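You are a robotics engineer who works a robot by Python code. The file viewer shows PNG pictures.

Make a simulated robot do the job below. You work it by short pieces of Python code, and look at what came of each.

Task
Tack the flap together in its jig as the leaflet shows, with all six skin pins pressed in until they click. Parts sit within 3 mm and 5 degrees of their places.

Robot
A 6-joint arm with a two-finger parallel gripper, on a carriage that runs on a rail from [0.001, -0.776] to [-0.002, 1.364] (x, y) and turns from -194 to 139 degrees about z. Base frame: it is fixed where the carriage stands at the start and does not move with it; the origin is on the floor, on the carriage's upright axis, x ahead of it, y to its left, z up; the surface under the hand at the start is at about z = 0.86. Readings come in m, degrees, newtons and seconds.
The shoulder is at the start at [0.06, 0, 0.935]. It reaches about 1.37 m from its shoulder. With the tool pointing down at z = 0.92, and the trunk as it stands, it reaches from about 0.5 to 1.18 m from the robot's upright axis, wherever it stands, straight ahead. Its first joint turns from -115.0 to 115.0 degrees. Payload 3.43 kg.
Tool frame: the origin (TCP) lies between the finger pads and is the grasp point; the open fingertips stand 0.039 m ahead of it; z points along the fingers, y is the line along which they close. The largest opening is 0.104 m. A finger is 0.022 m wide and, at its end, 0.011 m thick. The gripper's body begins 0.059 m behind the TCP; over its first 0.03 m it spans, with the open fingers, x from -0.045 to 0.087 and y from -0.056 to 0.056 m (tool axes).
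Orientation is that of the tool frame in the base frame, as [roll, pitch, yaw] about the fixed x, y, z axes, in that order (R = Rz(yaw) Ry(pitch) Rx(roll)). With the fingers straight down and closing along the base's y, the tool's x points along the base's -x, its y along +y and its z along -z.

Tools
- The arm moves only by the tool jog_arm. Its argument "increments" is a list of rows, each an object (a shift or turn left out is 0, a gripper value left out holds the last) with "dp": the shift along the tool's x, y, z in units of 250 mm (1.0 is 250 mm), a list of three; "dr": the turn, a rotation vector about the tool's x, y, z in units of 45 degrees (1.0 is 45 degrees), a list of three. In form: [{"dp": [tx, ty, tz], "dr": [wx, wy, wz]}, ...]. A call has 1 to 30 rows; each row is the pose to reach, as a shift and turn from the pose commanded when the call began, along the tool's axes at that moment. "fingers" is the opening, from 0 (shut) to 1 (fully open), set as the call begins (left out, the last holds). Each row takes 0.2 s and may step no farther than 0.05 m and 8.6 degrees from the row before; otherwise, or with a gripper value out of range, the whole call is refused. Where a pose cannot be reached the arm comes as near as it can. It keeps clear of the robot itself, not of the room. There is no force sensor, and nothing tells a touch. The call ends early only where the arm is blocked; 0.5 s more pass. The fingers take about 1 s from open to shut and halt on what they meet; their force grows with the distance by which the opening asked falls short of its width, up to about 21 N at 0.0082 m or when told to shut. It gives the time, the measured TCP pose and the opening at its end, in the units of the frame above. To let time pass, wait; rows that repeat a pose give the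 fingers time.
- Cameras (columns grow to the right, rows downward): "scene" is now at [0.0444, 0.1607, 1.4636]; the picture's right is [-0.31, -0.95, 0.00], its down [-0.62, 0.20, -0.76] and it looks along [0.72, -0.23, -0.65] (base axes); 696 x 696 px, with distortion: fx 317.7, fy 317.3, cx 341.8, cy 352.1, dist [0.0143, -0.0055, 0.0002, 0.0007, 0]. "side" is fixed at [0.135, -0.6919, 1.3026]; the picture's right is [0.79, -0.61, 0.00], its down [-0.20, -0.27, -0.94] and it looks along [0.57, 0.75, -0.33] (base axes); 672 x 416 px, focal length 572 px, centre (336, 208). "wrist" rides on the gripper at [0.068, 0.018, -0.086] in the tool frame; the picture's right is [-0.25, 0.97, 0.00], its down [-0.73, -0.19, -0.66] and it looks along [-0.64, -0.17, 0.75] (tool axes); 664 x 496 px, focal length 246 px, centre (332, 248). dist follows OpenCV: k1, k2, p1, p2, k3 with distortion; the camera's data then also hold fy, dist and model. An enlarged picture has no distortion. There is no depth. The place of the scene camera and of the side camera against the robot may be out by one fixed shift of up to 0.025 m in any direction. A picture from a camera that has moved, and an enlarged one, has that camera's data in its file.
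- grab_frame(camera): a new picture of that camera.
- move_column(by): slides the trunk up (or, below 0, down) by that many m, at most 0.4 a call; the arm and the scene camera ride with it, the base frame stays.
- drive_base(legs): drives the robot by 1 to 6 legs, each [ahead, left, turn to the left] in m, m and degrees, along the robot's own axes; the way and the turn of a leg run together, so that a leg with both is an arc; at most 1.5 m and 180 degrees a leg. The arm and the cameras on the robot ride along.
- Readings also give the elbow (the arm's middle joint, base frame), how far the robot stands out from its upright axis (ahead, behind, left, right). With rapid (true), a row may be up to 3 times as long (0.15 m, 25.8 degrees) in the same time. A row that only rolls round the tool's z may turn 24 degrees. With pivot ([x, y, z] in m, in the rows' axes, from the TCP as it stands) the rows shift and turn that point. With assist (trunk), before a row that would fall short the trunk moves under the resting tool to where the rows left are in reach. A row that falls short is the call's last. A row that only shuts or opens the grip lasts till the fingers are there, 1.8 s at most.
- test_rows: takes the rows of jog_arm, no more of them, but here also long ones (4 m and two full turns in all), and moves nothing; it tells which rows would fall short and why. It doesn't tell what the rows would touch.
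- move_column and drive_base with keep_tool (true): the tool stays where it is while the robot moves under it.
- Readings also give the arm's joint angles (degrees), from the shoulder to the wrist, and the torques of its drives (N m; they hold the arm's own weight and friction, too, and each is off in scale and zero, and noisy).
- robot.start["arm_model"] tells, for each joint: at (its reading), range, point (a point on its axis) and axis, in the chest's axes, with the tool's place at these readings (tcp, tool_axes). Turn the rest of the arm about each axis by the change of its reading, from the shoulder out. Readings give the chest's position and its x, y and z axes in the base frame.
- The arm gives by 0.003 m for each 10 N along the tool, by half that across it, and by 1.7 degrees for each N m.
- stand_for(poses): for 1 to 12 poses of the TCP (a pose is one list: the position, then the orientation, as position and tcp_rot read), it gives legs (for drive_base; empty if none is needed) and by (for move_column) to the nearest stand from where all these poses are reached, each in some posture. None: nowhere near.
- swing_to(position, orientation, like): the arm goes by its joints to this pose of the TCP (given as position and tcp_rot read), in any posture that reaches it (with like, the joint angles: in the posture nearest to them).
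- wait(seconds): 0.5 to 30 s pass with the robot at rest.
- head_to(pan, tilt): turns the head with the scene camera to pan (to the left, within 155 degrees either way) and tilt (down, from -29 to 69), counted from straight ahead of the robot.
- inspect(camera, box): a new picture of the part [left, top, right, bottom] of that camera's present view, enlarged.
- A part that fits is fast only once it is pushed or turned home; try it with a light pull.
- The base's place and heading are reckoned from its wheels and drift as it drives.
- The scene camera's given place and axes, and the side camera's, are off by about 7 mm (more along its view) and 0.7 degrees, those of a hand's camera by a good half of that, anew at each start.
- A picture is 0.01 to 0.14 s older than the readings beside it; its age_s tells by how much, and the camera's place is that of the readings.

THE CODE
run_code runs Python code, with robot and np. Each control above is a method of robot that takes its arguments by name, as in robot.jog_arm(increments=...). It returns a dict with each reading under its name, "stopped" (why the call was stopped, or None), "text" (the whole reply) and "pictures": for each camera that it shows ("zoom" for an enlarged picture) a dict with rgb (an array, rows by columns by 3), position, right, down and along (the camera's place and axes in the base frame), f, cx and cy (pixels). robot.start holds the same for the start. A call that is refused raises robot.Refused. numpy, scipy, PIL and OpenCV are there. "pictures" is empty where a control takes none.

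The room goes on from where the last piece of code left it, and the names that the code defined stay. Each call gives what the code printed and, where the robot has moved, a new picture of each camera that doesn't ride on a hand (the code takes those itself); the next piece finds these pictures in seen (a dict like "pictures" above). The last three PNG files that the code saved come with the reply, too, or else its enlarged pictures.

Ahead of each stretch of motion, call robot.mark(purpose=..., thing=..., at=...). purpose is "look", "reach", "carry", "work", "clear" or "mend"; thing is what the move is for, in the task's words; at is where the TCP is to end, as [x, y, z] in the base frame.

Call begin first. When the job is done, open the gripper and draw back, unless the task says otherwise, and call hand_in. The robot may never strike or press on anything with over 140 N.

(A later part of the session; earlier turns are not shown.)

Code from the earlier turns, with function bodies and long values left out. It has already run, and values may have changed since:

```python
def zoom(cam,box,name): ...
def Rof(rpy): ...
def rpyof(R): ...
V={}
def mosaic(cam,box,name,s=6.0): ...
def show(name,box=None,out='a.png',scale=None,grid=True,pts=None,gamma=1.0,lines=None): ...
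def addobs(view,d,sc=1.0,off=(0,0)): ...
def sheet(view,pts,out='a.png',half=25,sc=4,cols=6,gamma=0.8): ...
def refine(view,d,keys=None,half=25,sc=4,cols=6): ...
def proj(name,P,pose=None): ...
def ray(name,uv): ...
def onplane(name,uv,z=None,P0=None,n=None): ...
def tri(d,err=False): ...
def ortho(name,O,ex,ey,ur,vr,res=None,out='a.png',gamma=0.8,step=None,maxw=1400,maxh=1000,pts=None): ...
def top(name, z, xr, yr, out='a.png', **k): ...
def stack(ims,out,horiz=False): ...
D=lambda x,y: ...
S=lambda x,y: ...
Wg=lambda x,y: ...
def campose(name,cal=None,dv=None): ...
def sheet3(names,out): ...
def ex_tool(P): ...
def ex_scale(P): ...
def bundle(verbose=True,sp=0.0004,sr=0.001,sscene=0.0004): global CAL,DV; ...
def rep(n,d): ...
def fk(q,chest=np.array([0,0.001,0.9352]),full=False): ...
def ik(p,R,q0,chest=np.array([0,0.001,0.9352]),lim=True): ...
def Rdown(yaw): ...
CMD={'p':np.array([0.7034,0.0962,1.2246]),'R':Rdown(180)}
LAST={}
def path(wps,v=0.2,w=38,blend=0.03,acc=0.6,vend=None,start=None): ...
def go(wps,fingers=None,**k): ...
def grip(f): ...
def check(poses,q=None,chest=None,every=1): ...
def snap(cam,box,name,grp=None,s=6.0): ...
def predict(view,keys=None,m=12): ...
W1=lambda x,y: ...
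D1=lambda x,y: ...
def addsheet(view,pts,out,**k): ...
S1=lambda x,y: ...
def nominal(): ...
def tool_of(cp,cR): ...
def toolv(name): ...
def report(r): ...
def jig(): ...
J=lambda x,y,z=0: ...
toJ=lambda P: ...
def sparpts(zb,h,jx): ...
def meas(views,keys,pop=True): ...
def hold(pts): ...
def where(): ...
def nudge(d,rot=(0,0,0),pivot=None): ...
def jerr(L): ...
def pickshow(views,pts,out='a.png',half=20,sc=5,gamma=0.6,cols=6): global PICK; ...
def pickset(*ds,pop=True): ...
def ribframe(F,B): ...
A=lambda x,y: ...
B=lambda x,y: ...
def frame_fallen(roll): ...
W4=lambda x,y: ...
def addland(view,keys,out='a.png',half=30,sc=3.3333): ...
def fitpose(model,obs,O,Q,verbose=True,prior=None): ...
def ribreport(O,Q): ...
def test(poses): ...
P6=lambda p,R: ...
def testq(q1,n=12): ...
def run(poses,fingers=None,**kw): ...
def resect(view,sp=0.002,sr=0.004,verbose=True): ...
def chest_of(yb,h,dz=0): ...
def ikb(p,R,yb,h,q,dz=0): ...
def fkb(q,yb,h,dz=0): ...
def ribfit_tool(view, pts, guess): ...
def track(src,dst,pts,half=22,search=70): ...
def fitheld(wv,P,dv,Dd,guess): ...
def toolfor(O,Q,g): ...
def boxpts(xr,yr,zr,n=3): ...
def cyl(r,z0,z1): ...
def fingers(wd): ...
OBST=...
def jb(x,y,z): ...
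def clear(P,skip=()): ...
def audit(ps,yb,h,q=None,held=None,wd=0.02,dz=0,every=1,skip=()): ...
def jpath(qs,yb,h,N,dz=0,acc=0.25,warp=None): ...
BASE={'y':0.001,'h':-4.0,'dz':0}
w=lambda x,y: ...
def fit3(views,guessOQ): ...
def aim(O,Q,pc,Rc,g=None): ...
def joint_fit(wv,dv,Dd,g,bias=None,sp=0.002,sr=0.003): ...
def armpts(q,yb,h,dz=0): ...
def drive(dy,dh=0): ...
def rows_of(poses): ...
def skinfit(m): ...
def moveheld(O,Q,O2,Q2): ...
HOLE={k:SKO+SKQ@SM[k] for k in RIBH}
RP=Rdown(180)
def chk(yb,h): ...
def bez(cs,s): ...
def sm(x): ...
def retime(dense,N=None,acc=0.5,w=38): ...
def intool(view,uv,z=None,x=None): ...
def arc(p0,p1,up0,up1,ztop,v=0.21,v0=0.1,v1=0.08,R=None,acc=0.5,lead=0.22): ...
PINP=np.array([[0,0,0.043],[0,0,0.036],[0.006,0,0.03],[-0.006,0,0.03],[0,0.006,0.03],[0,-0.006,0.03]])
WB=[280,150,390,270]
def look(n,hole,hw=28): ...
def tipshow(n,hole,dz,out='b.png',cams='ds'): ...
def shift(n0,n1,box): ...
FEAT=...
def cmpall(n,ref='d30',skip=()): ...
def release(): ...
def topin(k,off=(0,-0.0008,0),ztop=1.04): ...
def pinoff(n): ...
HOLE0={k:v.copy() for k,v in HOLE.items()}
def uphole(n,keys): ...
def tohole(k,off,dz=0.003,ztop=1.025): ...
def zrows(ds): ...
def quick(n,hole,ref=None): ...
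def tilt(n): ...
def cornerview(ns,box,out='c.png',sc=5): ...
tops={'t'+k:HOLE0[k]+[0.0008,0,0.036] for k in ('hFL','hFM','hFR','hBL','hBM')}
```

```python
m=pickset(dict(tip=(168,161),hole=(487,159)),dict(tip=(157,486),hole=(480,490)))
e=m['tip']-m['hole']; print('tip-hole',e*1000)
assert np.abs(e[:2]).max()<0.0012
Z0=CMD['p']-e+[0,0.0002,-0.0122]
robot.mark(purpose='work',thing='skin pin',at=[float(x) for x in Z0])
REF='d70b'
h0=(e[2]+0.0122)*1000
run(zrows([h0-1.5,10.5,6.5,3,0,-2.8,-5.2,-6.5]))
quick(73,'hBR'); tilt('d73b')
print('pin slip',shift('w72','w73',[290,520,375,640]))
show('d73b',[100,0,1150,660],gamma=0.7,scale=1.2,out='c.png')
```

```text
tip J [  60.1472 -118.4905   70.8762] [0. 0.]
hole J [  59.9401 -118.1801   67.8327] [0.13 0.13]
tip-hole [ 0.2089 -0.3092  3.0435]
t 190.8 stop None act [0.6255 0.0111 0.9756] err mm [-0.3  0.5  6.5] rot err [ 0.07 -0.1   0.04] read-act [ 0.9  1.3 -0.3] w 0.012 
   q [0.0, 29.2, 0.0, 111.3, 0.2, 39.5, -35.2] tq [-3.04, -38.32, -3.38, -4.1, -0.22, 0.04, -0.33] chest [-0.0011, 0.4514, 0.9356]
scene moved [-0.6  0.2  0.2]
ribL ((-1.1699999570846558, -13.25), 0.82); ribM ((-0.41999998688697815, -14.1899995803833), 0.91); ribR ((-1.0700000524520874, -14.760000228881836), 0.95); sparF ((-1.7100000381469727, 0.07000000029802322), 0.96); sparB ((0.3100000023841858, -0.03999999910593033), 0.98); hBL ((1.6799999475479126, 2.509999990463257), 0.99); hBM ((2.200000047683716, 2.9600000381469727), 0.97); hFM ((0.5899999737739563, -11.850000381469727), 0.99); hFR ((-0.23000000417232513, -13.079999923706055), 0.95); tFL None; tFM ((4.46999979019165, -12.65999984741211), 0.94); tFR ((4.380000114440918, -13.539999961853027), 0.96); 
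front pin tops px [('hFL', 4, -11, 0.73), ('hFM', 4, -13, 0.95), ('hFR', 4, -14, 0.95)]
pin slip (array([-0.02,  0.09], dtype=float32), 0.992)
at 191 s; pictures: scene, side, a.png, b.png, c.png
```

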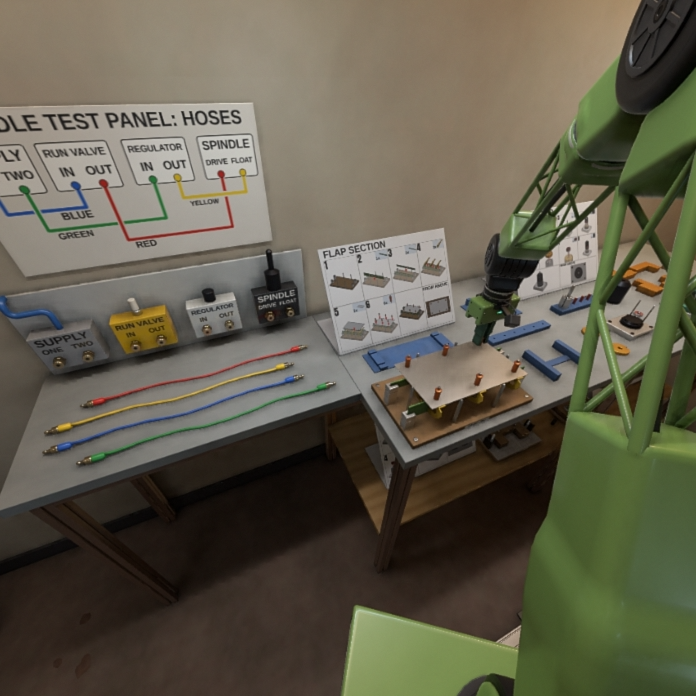

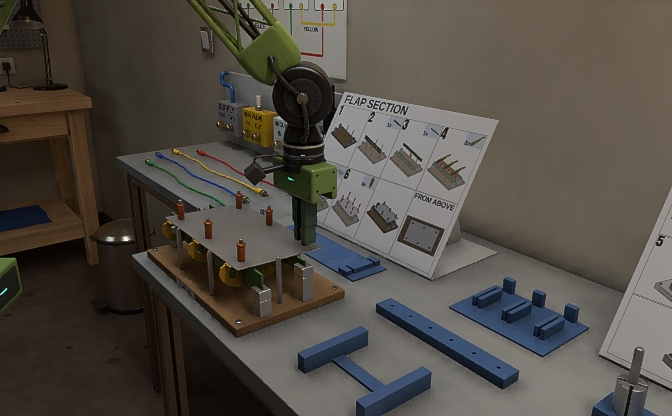

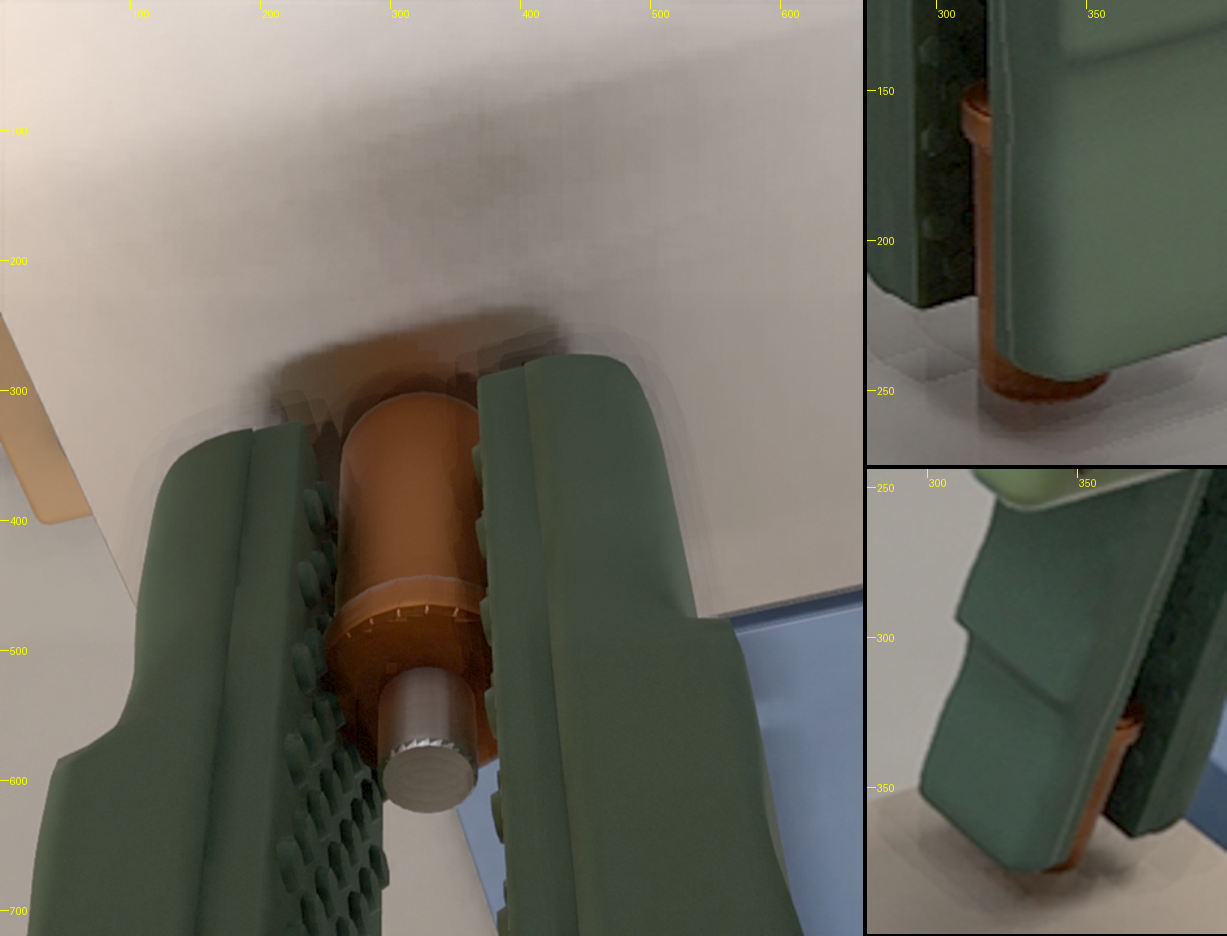

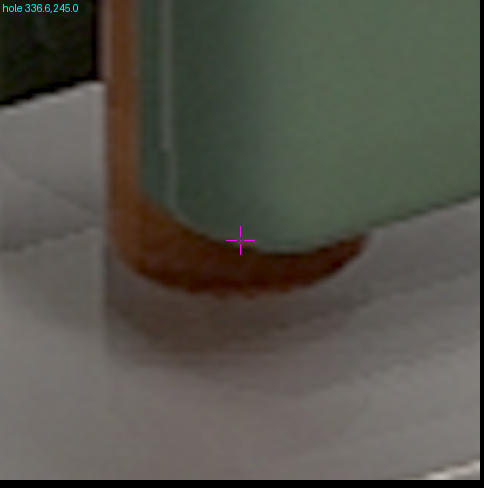

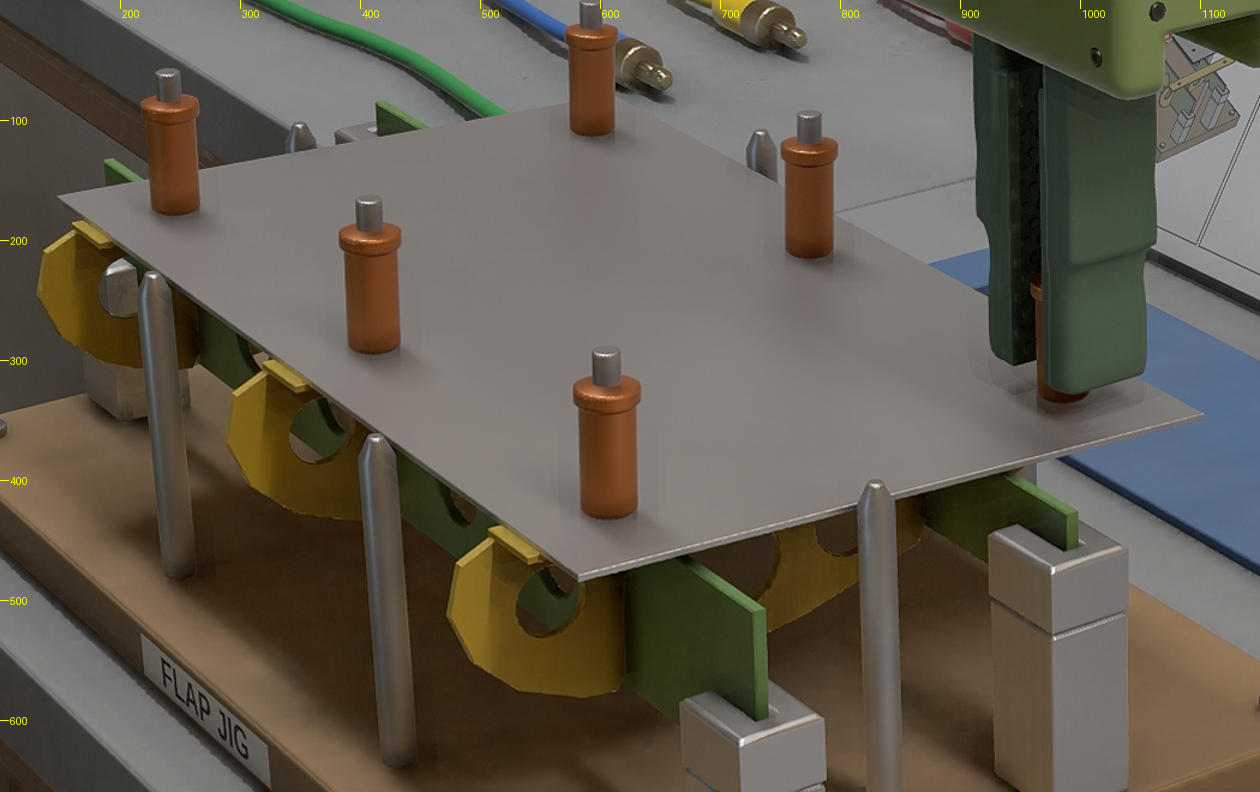

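```python
run(zrows([-3.7,-0.5,1.8,2.8]))
FEAT['cBR']=[1065,320,1110,360]
quick(74,'hBR'); tilt('d74b')
print('pin slip',shift('w73','w74',[290,520,375,640]),'side finger',shift('d73','d74',[315,205,400,245]),'skin corner',shift('d70b','d74b',[1070,322,1112,358]),shift('d70b','d73b',[1070,322,1112,358]))
show('d74b',[100,0,1150,660],gamma=0.7,scale=1.2,out='c.png')
```

```text
t 191.8 stop None act [0.6243 0.0117 0.9776] err mm [-1.5  1.  -0.8] rot err [ 0.09 -0.01 -0.04] read-act [ 1.1  0.9 -0.1] w 0.012 
   q [0.0, 29.0, 0.0, 111.2, 0.2, 39.8, -35.2] tq [-3.23, -49.88, -2.07, -10.68, 0.09, -0.1, -0.39] chest [-0.0011, 0.4518, 0.934]
scene moved [-0.1 -0.3  0. ]
ribL ((-2.5199999809265137, 1.7899999618530273), 0.99); ribM ((-2.7899999618530273, 1.4600000381469727), 0.99); ribR ((-3.059999942779541, 1.1799999475479126), 0.99); sparF ((-2.8299999237060547, 0.8100000023841858), 0.97); sparB ((-0.7699999809265137, -0.07000000029802322), 0.99); hBL ((-3.4200000762939453, -2.9200000762939453), 0.95); hBM ((-2.880000114440918, -2.7100000381469727), 0.98); hFM ((-3.490000009536743, 0.7300000190734863), 0.87); hFR ((-4.46999979019165, 0.30000001192092896), 0.85); tFL ((-3.809999942779541, 1.2400000095367432), 0.97); tFM ((-4.309999942779541, 0.8500000238418579), 0.97); tFR ((-5.03000020980835, 0.8999999761581421), 0.99); 
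front pin tops px [('hFL', -4, 1, 0.97), ('hFM', -4, 1, 0.98), ('hFR', -5, 1, 0.99)]
pin slip (array([-0.01, -0.06], dtype=float32), 0.999) side finger (array([-2.08, -7.81], dtype=float32), 0.992) skin corner (array([-2.46, -4.16], dtype=float32), 0.676) (array([0.36, 6.3 ], dtype=float32), 0.831)
at 192 s; pictures: scene, side, a.png, b.png, c.png
```

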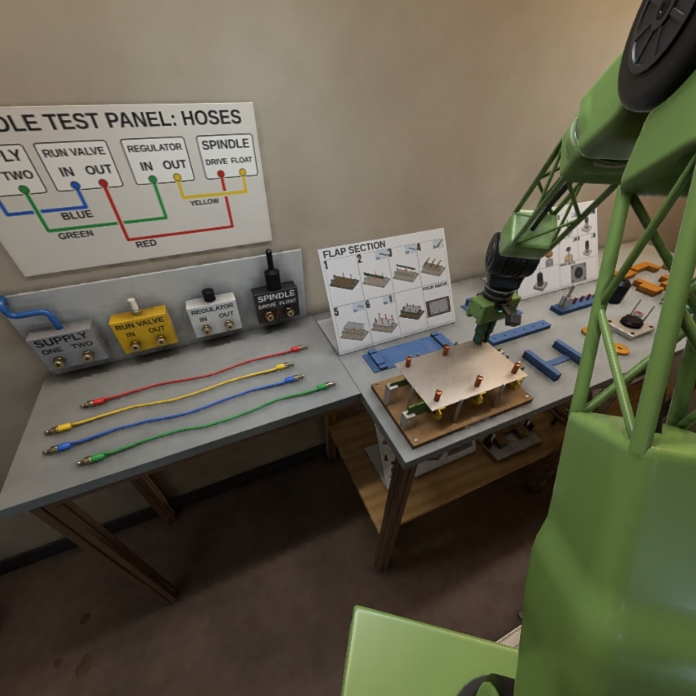

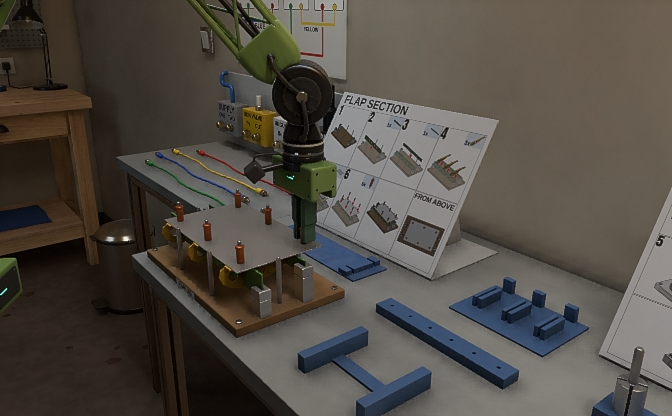

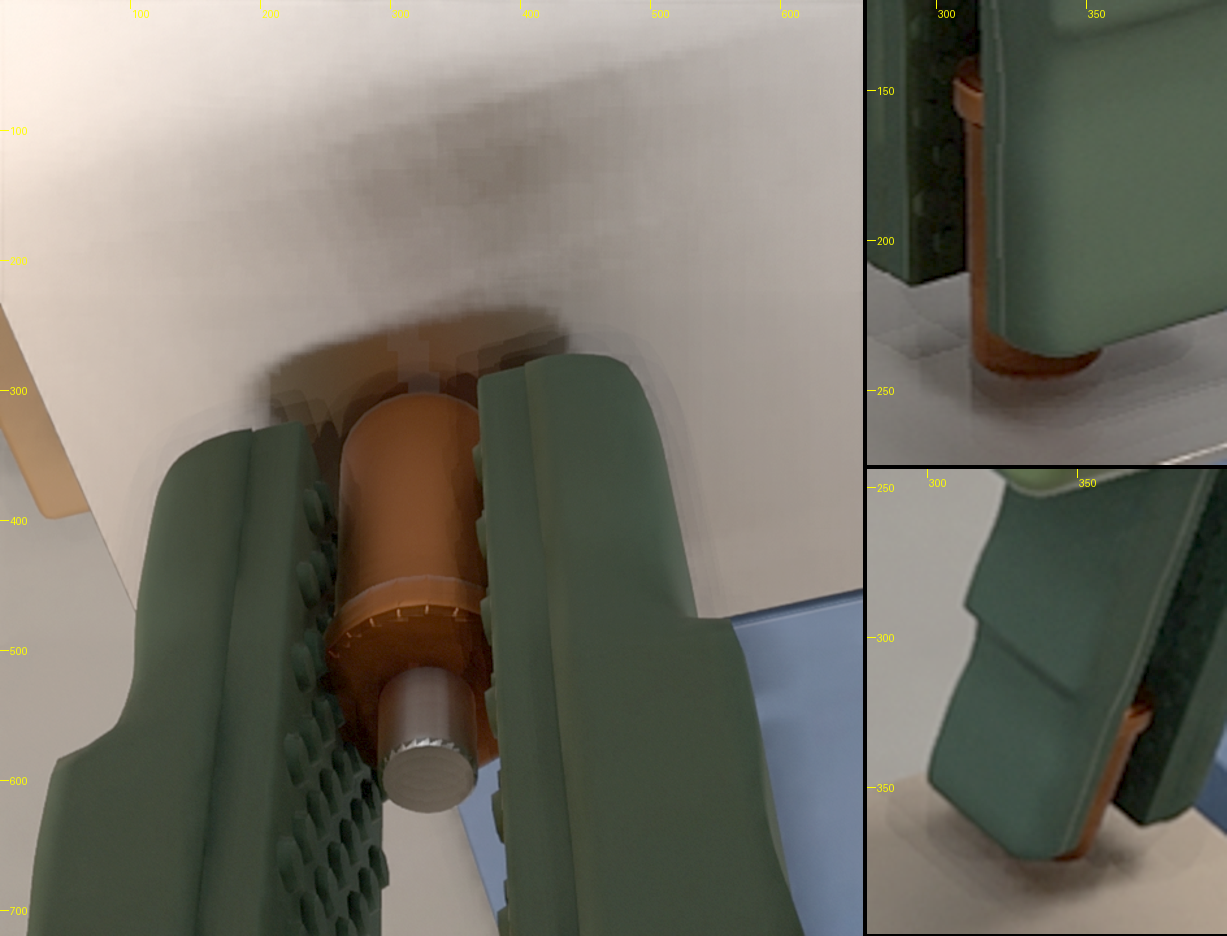

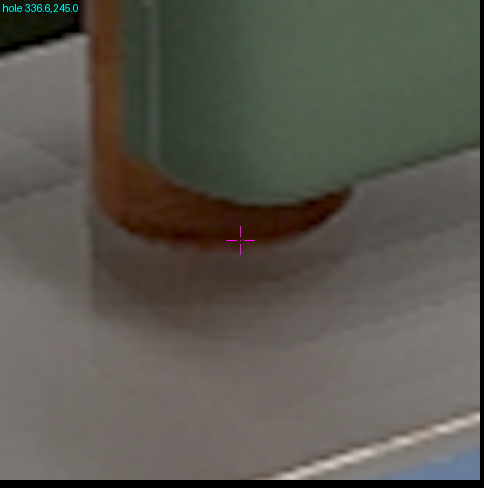

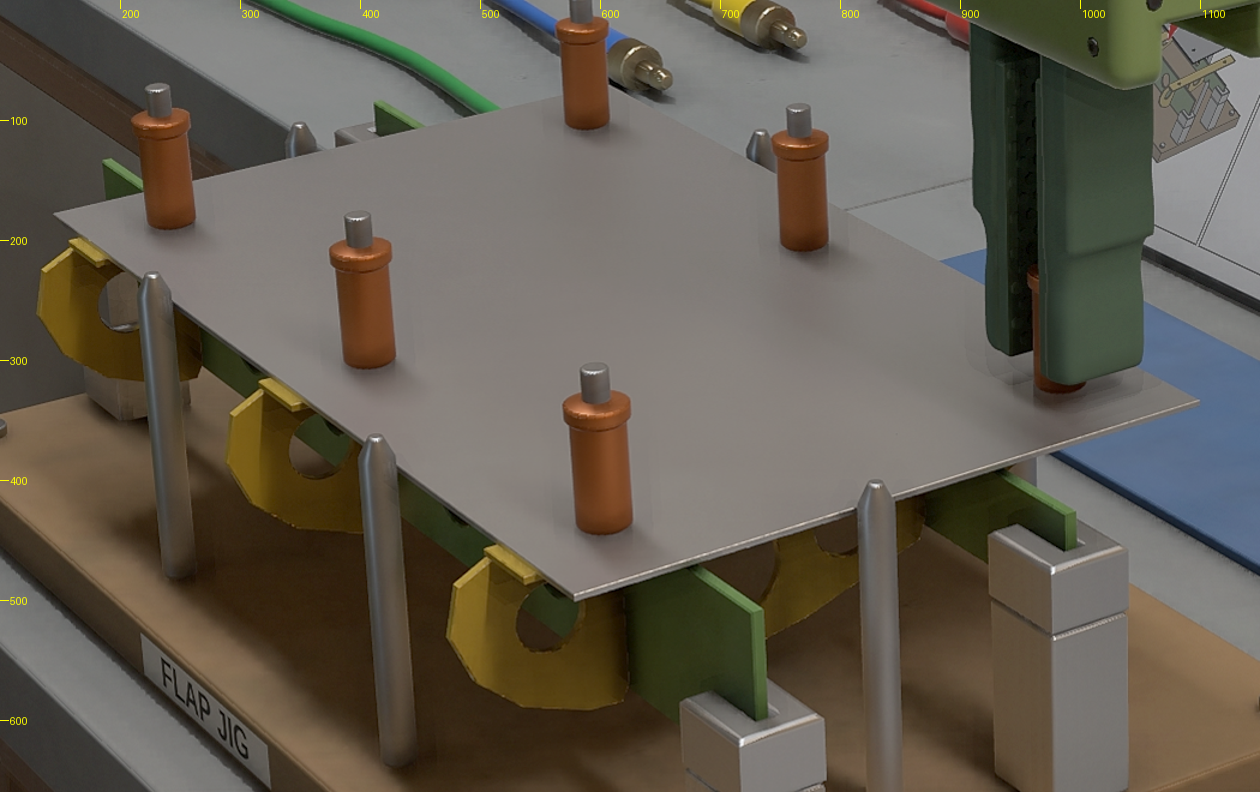

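```python
run(zrows([1.5,0.6]))
END=np.array([0.58,-0.07,1.13])
robot.mark(purpose='clear',thing='skin pin',at=[float(x) for x in END])
grip(0.3)
go([(CMD['p']+[0,0,0.085],RP,0.04),(END,RP)],v=0.16)
snap('side',[125,180,355,345],'d75x'); snap('side',[140,190,340,300],'d75b'); cmpall('d75b',ref='d70b',skip=('hBR',)); cmpall('d75b',ref='d30',skip=('hBR','hBM','hBL','hFM','hFR','tFL','tFM','tFR'))
snap('scene',[360,300,560,455],'s75'); V['s75'].update(position=V['s31']['position'].copy(),R=V['s31']['R'].copy(),grp='s31')
show('d75x',gamma=0.7,out='a.png'); show('s75',gamma=0.7,out='b.png')
tops={'t'+k:HOLE0[k]+[0.0005,0,0.036] for k in HOLE0}
pickshow(['d75x','s75'],tops,half=16,sc=6,out='c.png')
```

```text
t 192.4 stop None act [0.6246 0.0116 0.9774] err mm [-1.2  1.   1.2] rot err [ 0.   -0.07 -0.13] read-act [ 1.7  0.7 -0.8] w 0.012 
   q [0.0, 29.1, 0.0, 111.2, 0.2, 39.8, -35.2] tq [-3.43, -49.89, -2.96, -9.83, -0.3, 0.09, -0.31] chest [-0.0011, 0.4517, 0.9341]
t 193.2 stop None act [0.6245 0.0116 0.9775] err mm [-1.3  0.9  1.4] rot err [-0.02 -0.09 -0.13] read-act [ 1.7  0.7 -0.8] w 0.0307 
   q [0.0, 29.1, 0.0, 111.2, 0.2, 39.7, -35.2] tq [-3.42, -47.56, -2.2, -9.54, -0.21, -0.03, -0.38] chest [-0.0012, 0.4518, 0.9341]
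t 195.7 stop None act [ 0.5789 -0.0706  1.1305] err mm [-1.1 -0.6  0.5] rot err [ 0.16 -0.12 -0.05] read-act [-0.5  2.3 -0.2] w 0.0307 
   q [7.5, 22.6, 0.0, 100.1, 0.2, 57.3, -42.6] tq [-3.47, -44.75, -3.53, -11.23, -0.31, -0.17, -0.12] chest [-0.0012, 0.4517, 0.9341]
ribL ((-2.3299999237060547, 0.6600000262260437), 0.99); ribM ((-2.430000066757202, 0.5299999713897705), 0.99); ribR ((-2.490000009536743, 0.6499999761581421), 0.99); sparF ((-1.7400000095367432, 0.5), 0.98); sparB ((-0.9399999976158142, -0.20000000298023224), 0.99); cFR ((-2.359999895095825, 0.49000000953674316), 0.99); cBR ((-2.130000114440918, 0.3700000047683716), 0.97); hBL ((-2.990000009536743, 0.07000000029802322), 1.0); hBM ((-2.380000114440918, 0.27000001072883606), 0.93); hFM ((-2.2799999713897705, 0.17000000178813934), 0.96); hFR ((-2.9100000858306885, 0.5899999737739563), 0.99); sparFL ((-2.130000114440918, 0.38999998569488525), 0.99); sparBL ((-0.699999988079071, -0.009999999776482582), 1.0); tFL ((-2.0299999713897705, 0.5), 0.99); tFM ((-2.5199999809265137, 0.3799999952316284), 0.98); tFR ((-2.7200000286102295, 0.6299999952316284), 0.99); 
ribL ((0.2199999988079071, 0.17000000178813934), 0.98); ribM ((-0.1899999976158142, -0.07999999821186066), 0.99); ribR ((0.6000000238418579, -0.009999999776482582), 0.97); sparF ((0.949999988079071, -0.3499999940395355), 0.99); sparB ((-0.05000000074505806, -0.1599999964237213), 0.99); cFR ((1.659999966621399, -0.6299999952316284), 0.99); cBR ((1.8600000143051147, -0.3799999952316284), 0.94); sparFL ((-3.259999990463257, -1.9600000381469727), 0.93); sparBL ((-0.05999999865889549, -0.28999999165534973), 0.98);
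at 196 s; pictures: scene, side, a.png, b.png, c.png
```

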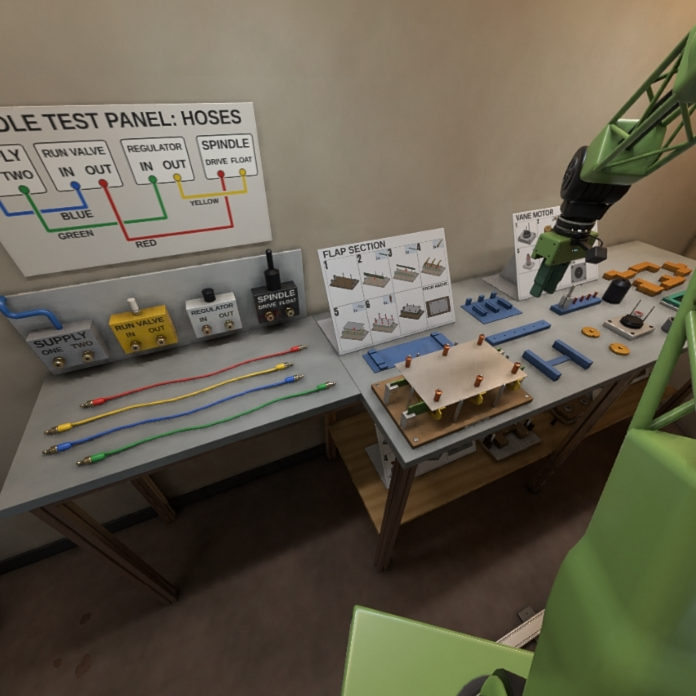

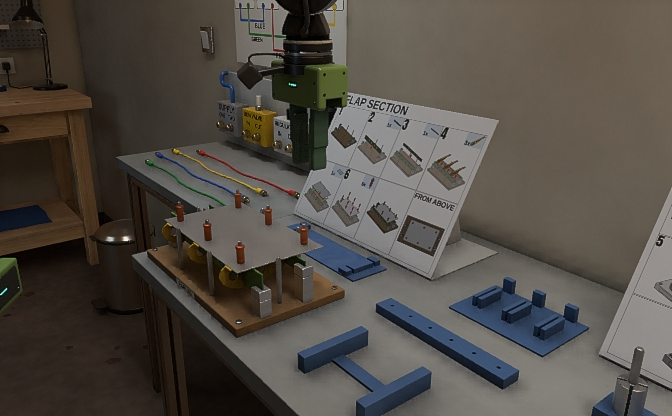

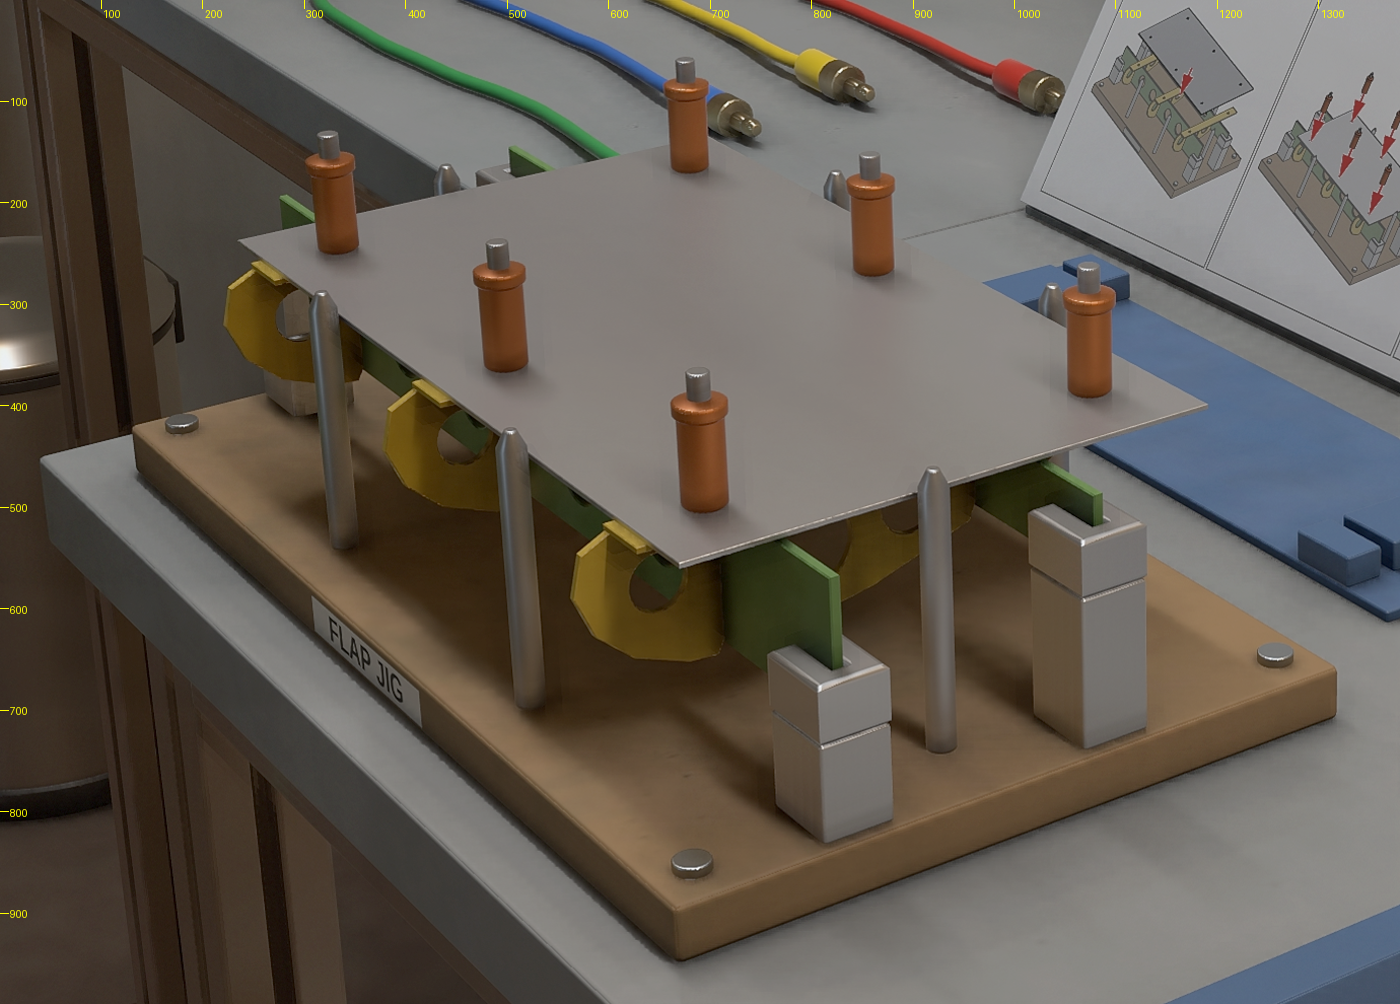

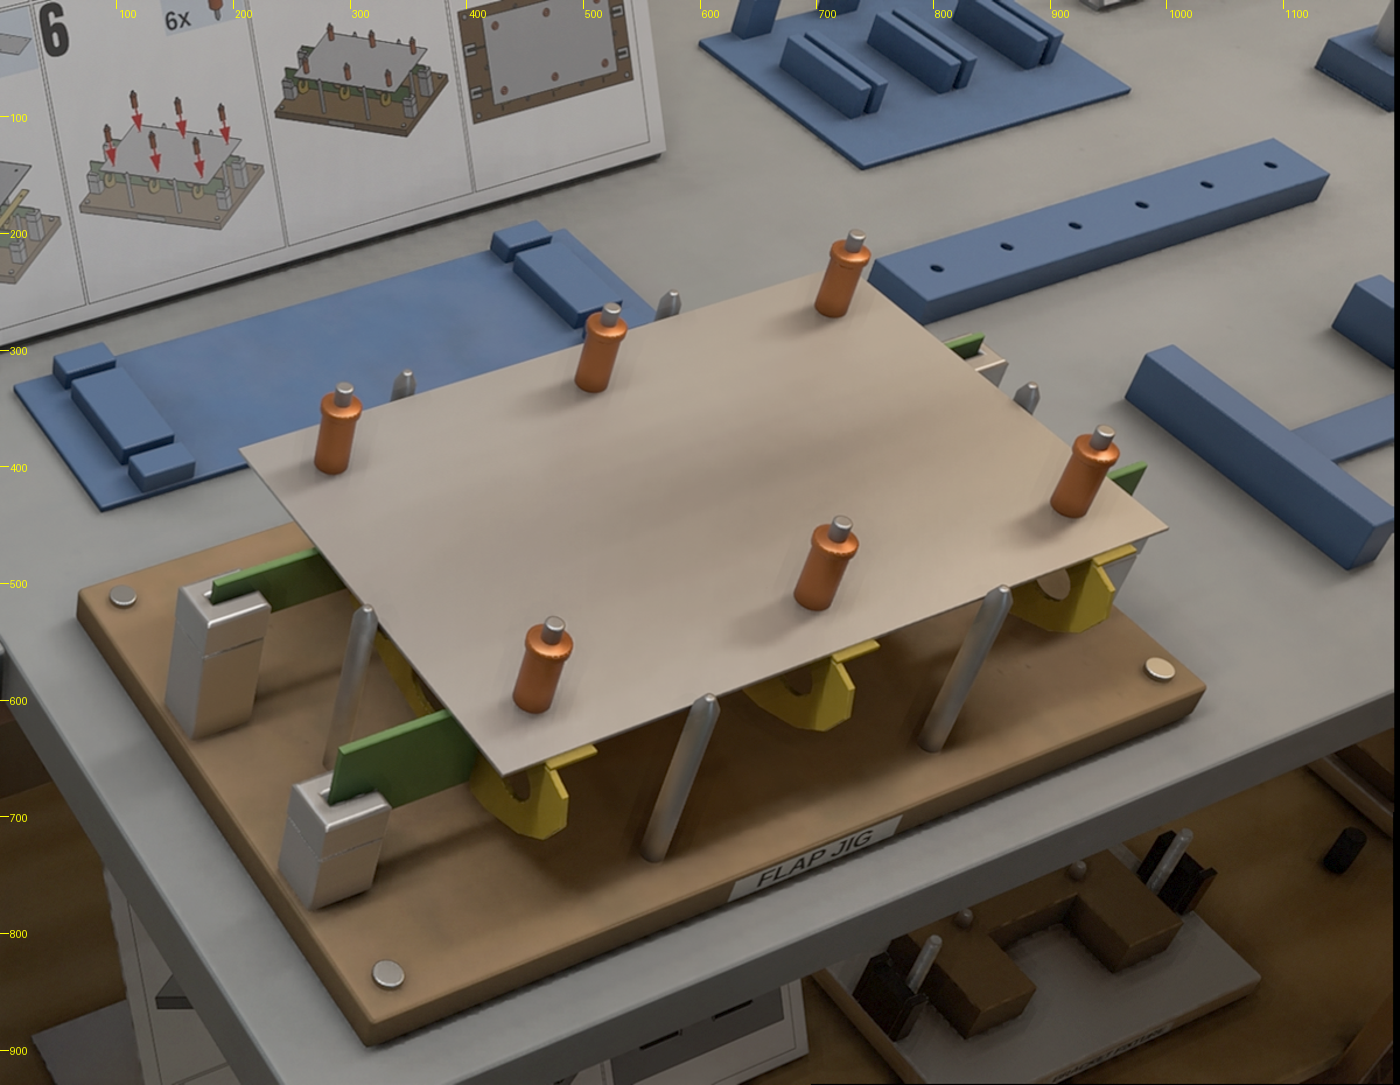

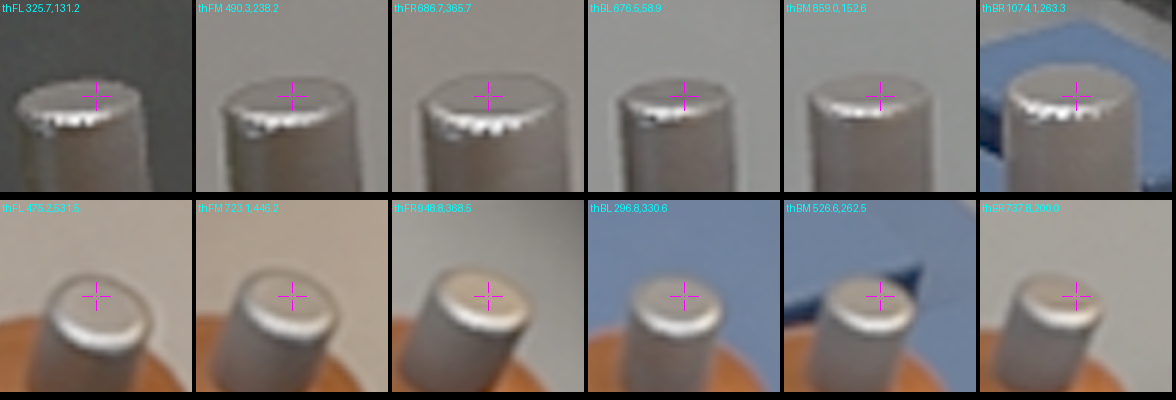

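```python
m=pickset(dict(thFL=(79,98),thFM=(290,98),thFR=(495,96),thBL=(675,95),thBM=(872,92),thBR=(1072,86)),dict(thFL=(98,306),thFM=(289,299),thFR=(485,294),thBL=(677,302),thBM=(870,300),thBR=(1060,296)))
for k,v in m.items(): print(k,((v-HOLE0[k[1:]])*1000).round(2))
pickshow(['d75x','s75'],{k:HOLE0[k]+[0.0003,0,0.003] for k in HOLE0},half=32,sc=3,out='a.png')
snap('wrist',[380,0,664,260],'w75'); show('w75',gamma=0.7,out='b.png')
```

```text
thFL J [-56.776  102.0289 103.9312] [0.03 0.03]
thFM J [-56.4482  -8.1348 103.7889] [0.01 0.01]
thFR J [ -56.5098 -118.3882  103.8598] [0.01 0.01]
thBL J [ 59.7301 101.9419 103.961 ] [0.03 0.03]
thBM J [ 59.5876  -7.8965 103.9775] [0.04 0.04]
thBR J [  59.6886 -117.6743  104.0273] [0.03 0.03]
thFL [-0.21  0.36 35.96]
thFM [ 0.48  0.2  35.84]
thFR [ 0.78 -0.06 35.94]
thBL [ 0.3   0.65 35.9 ]
thBM [ 0.51  0.81 35.94]
thBR [ 0.97  1.04 36.01]
at 196 s; pictures: a.png, b.png
```

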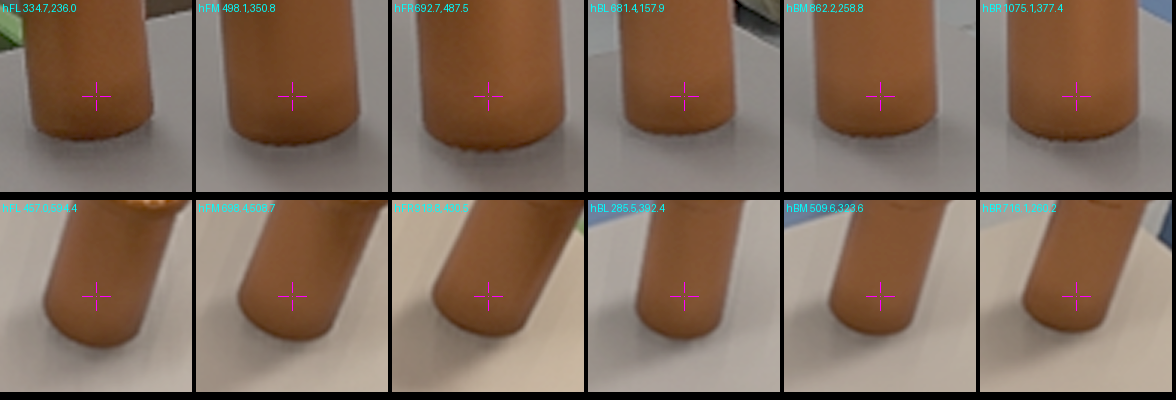

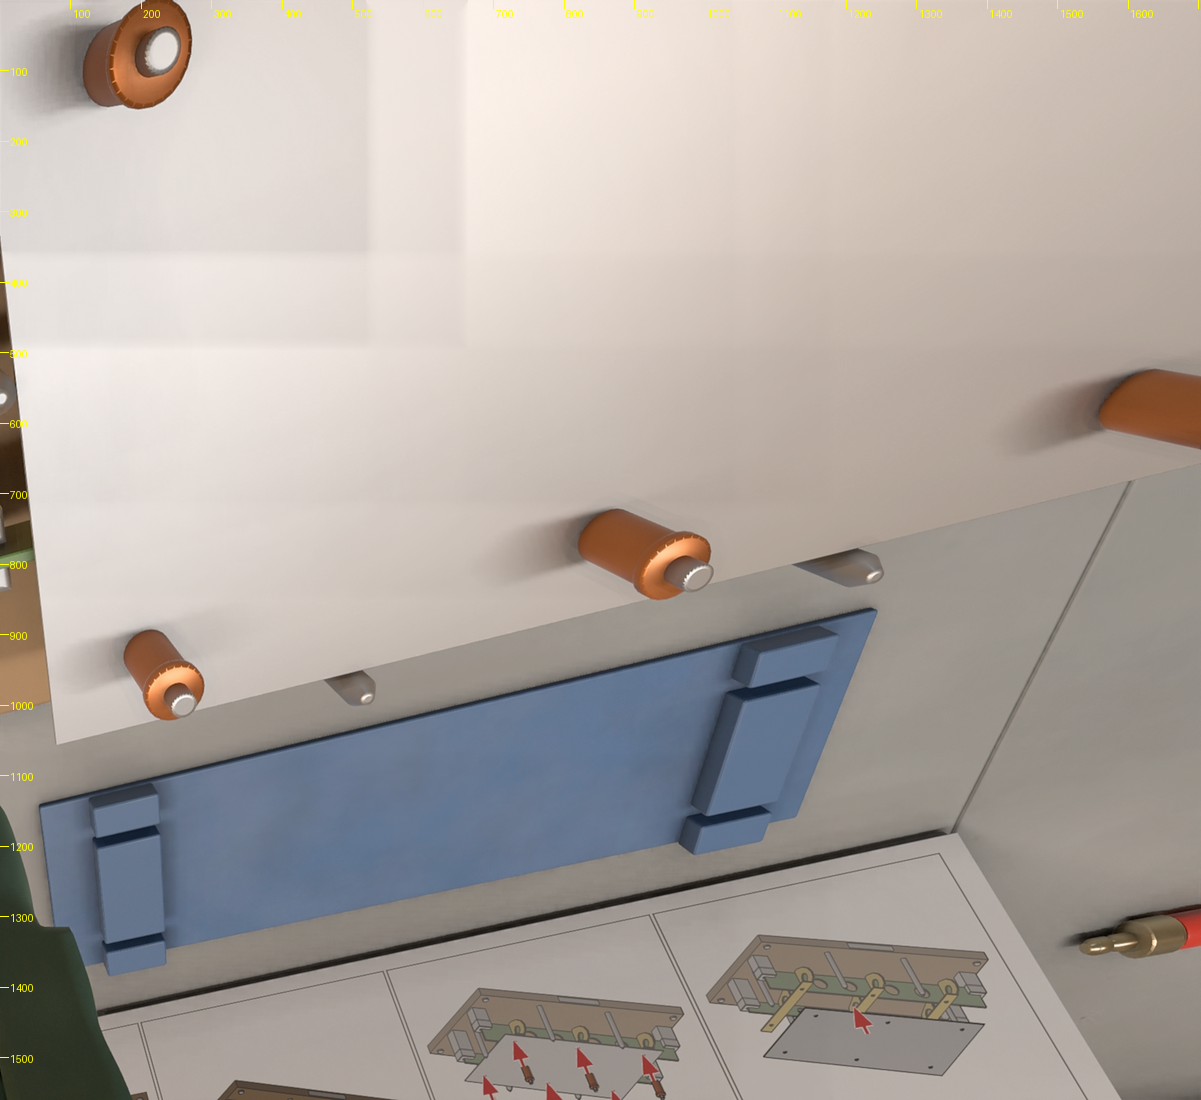

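Request:
hand_in()

```text
Handed in.
```

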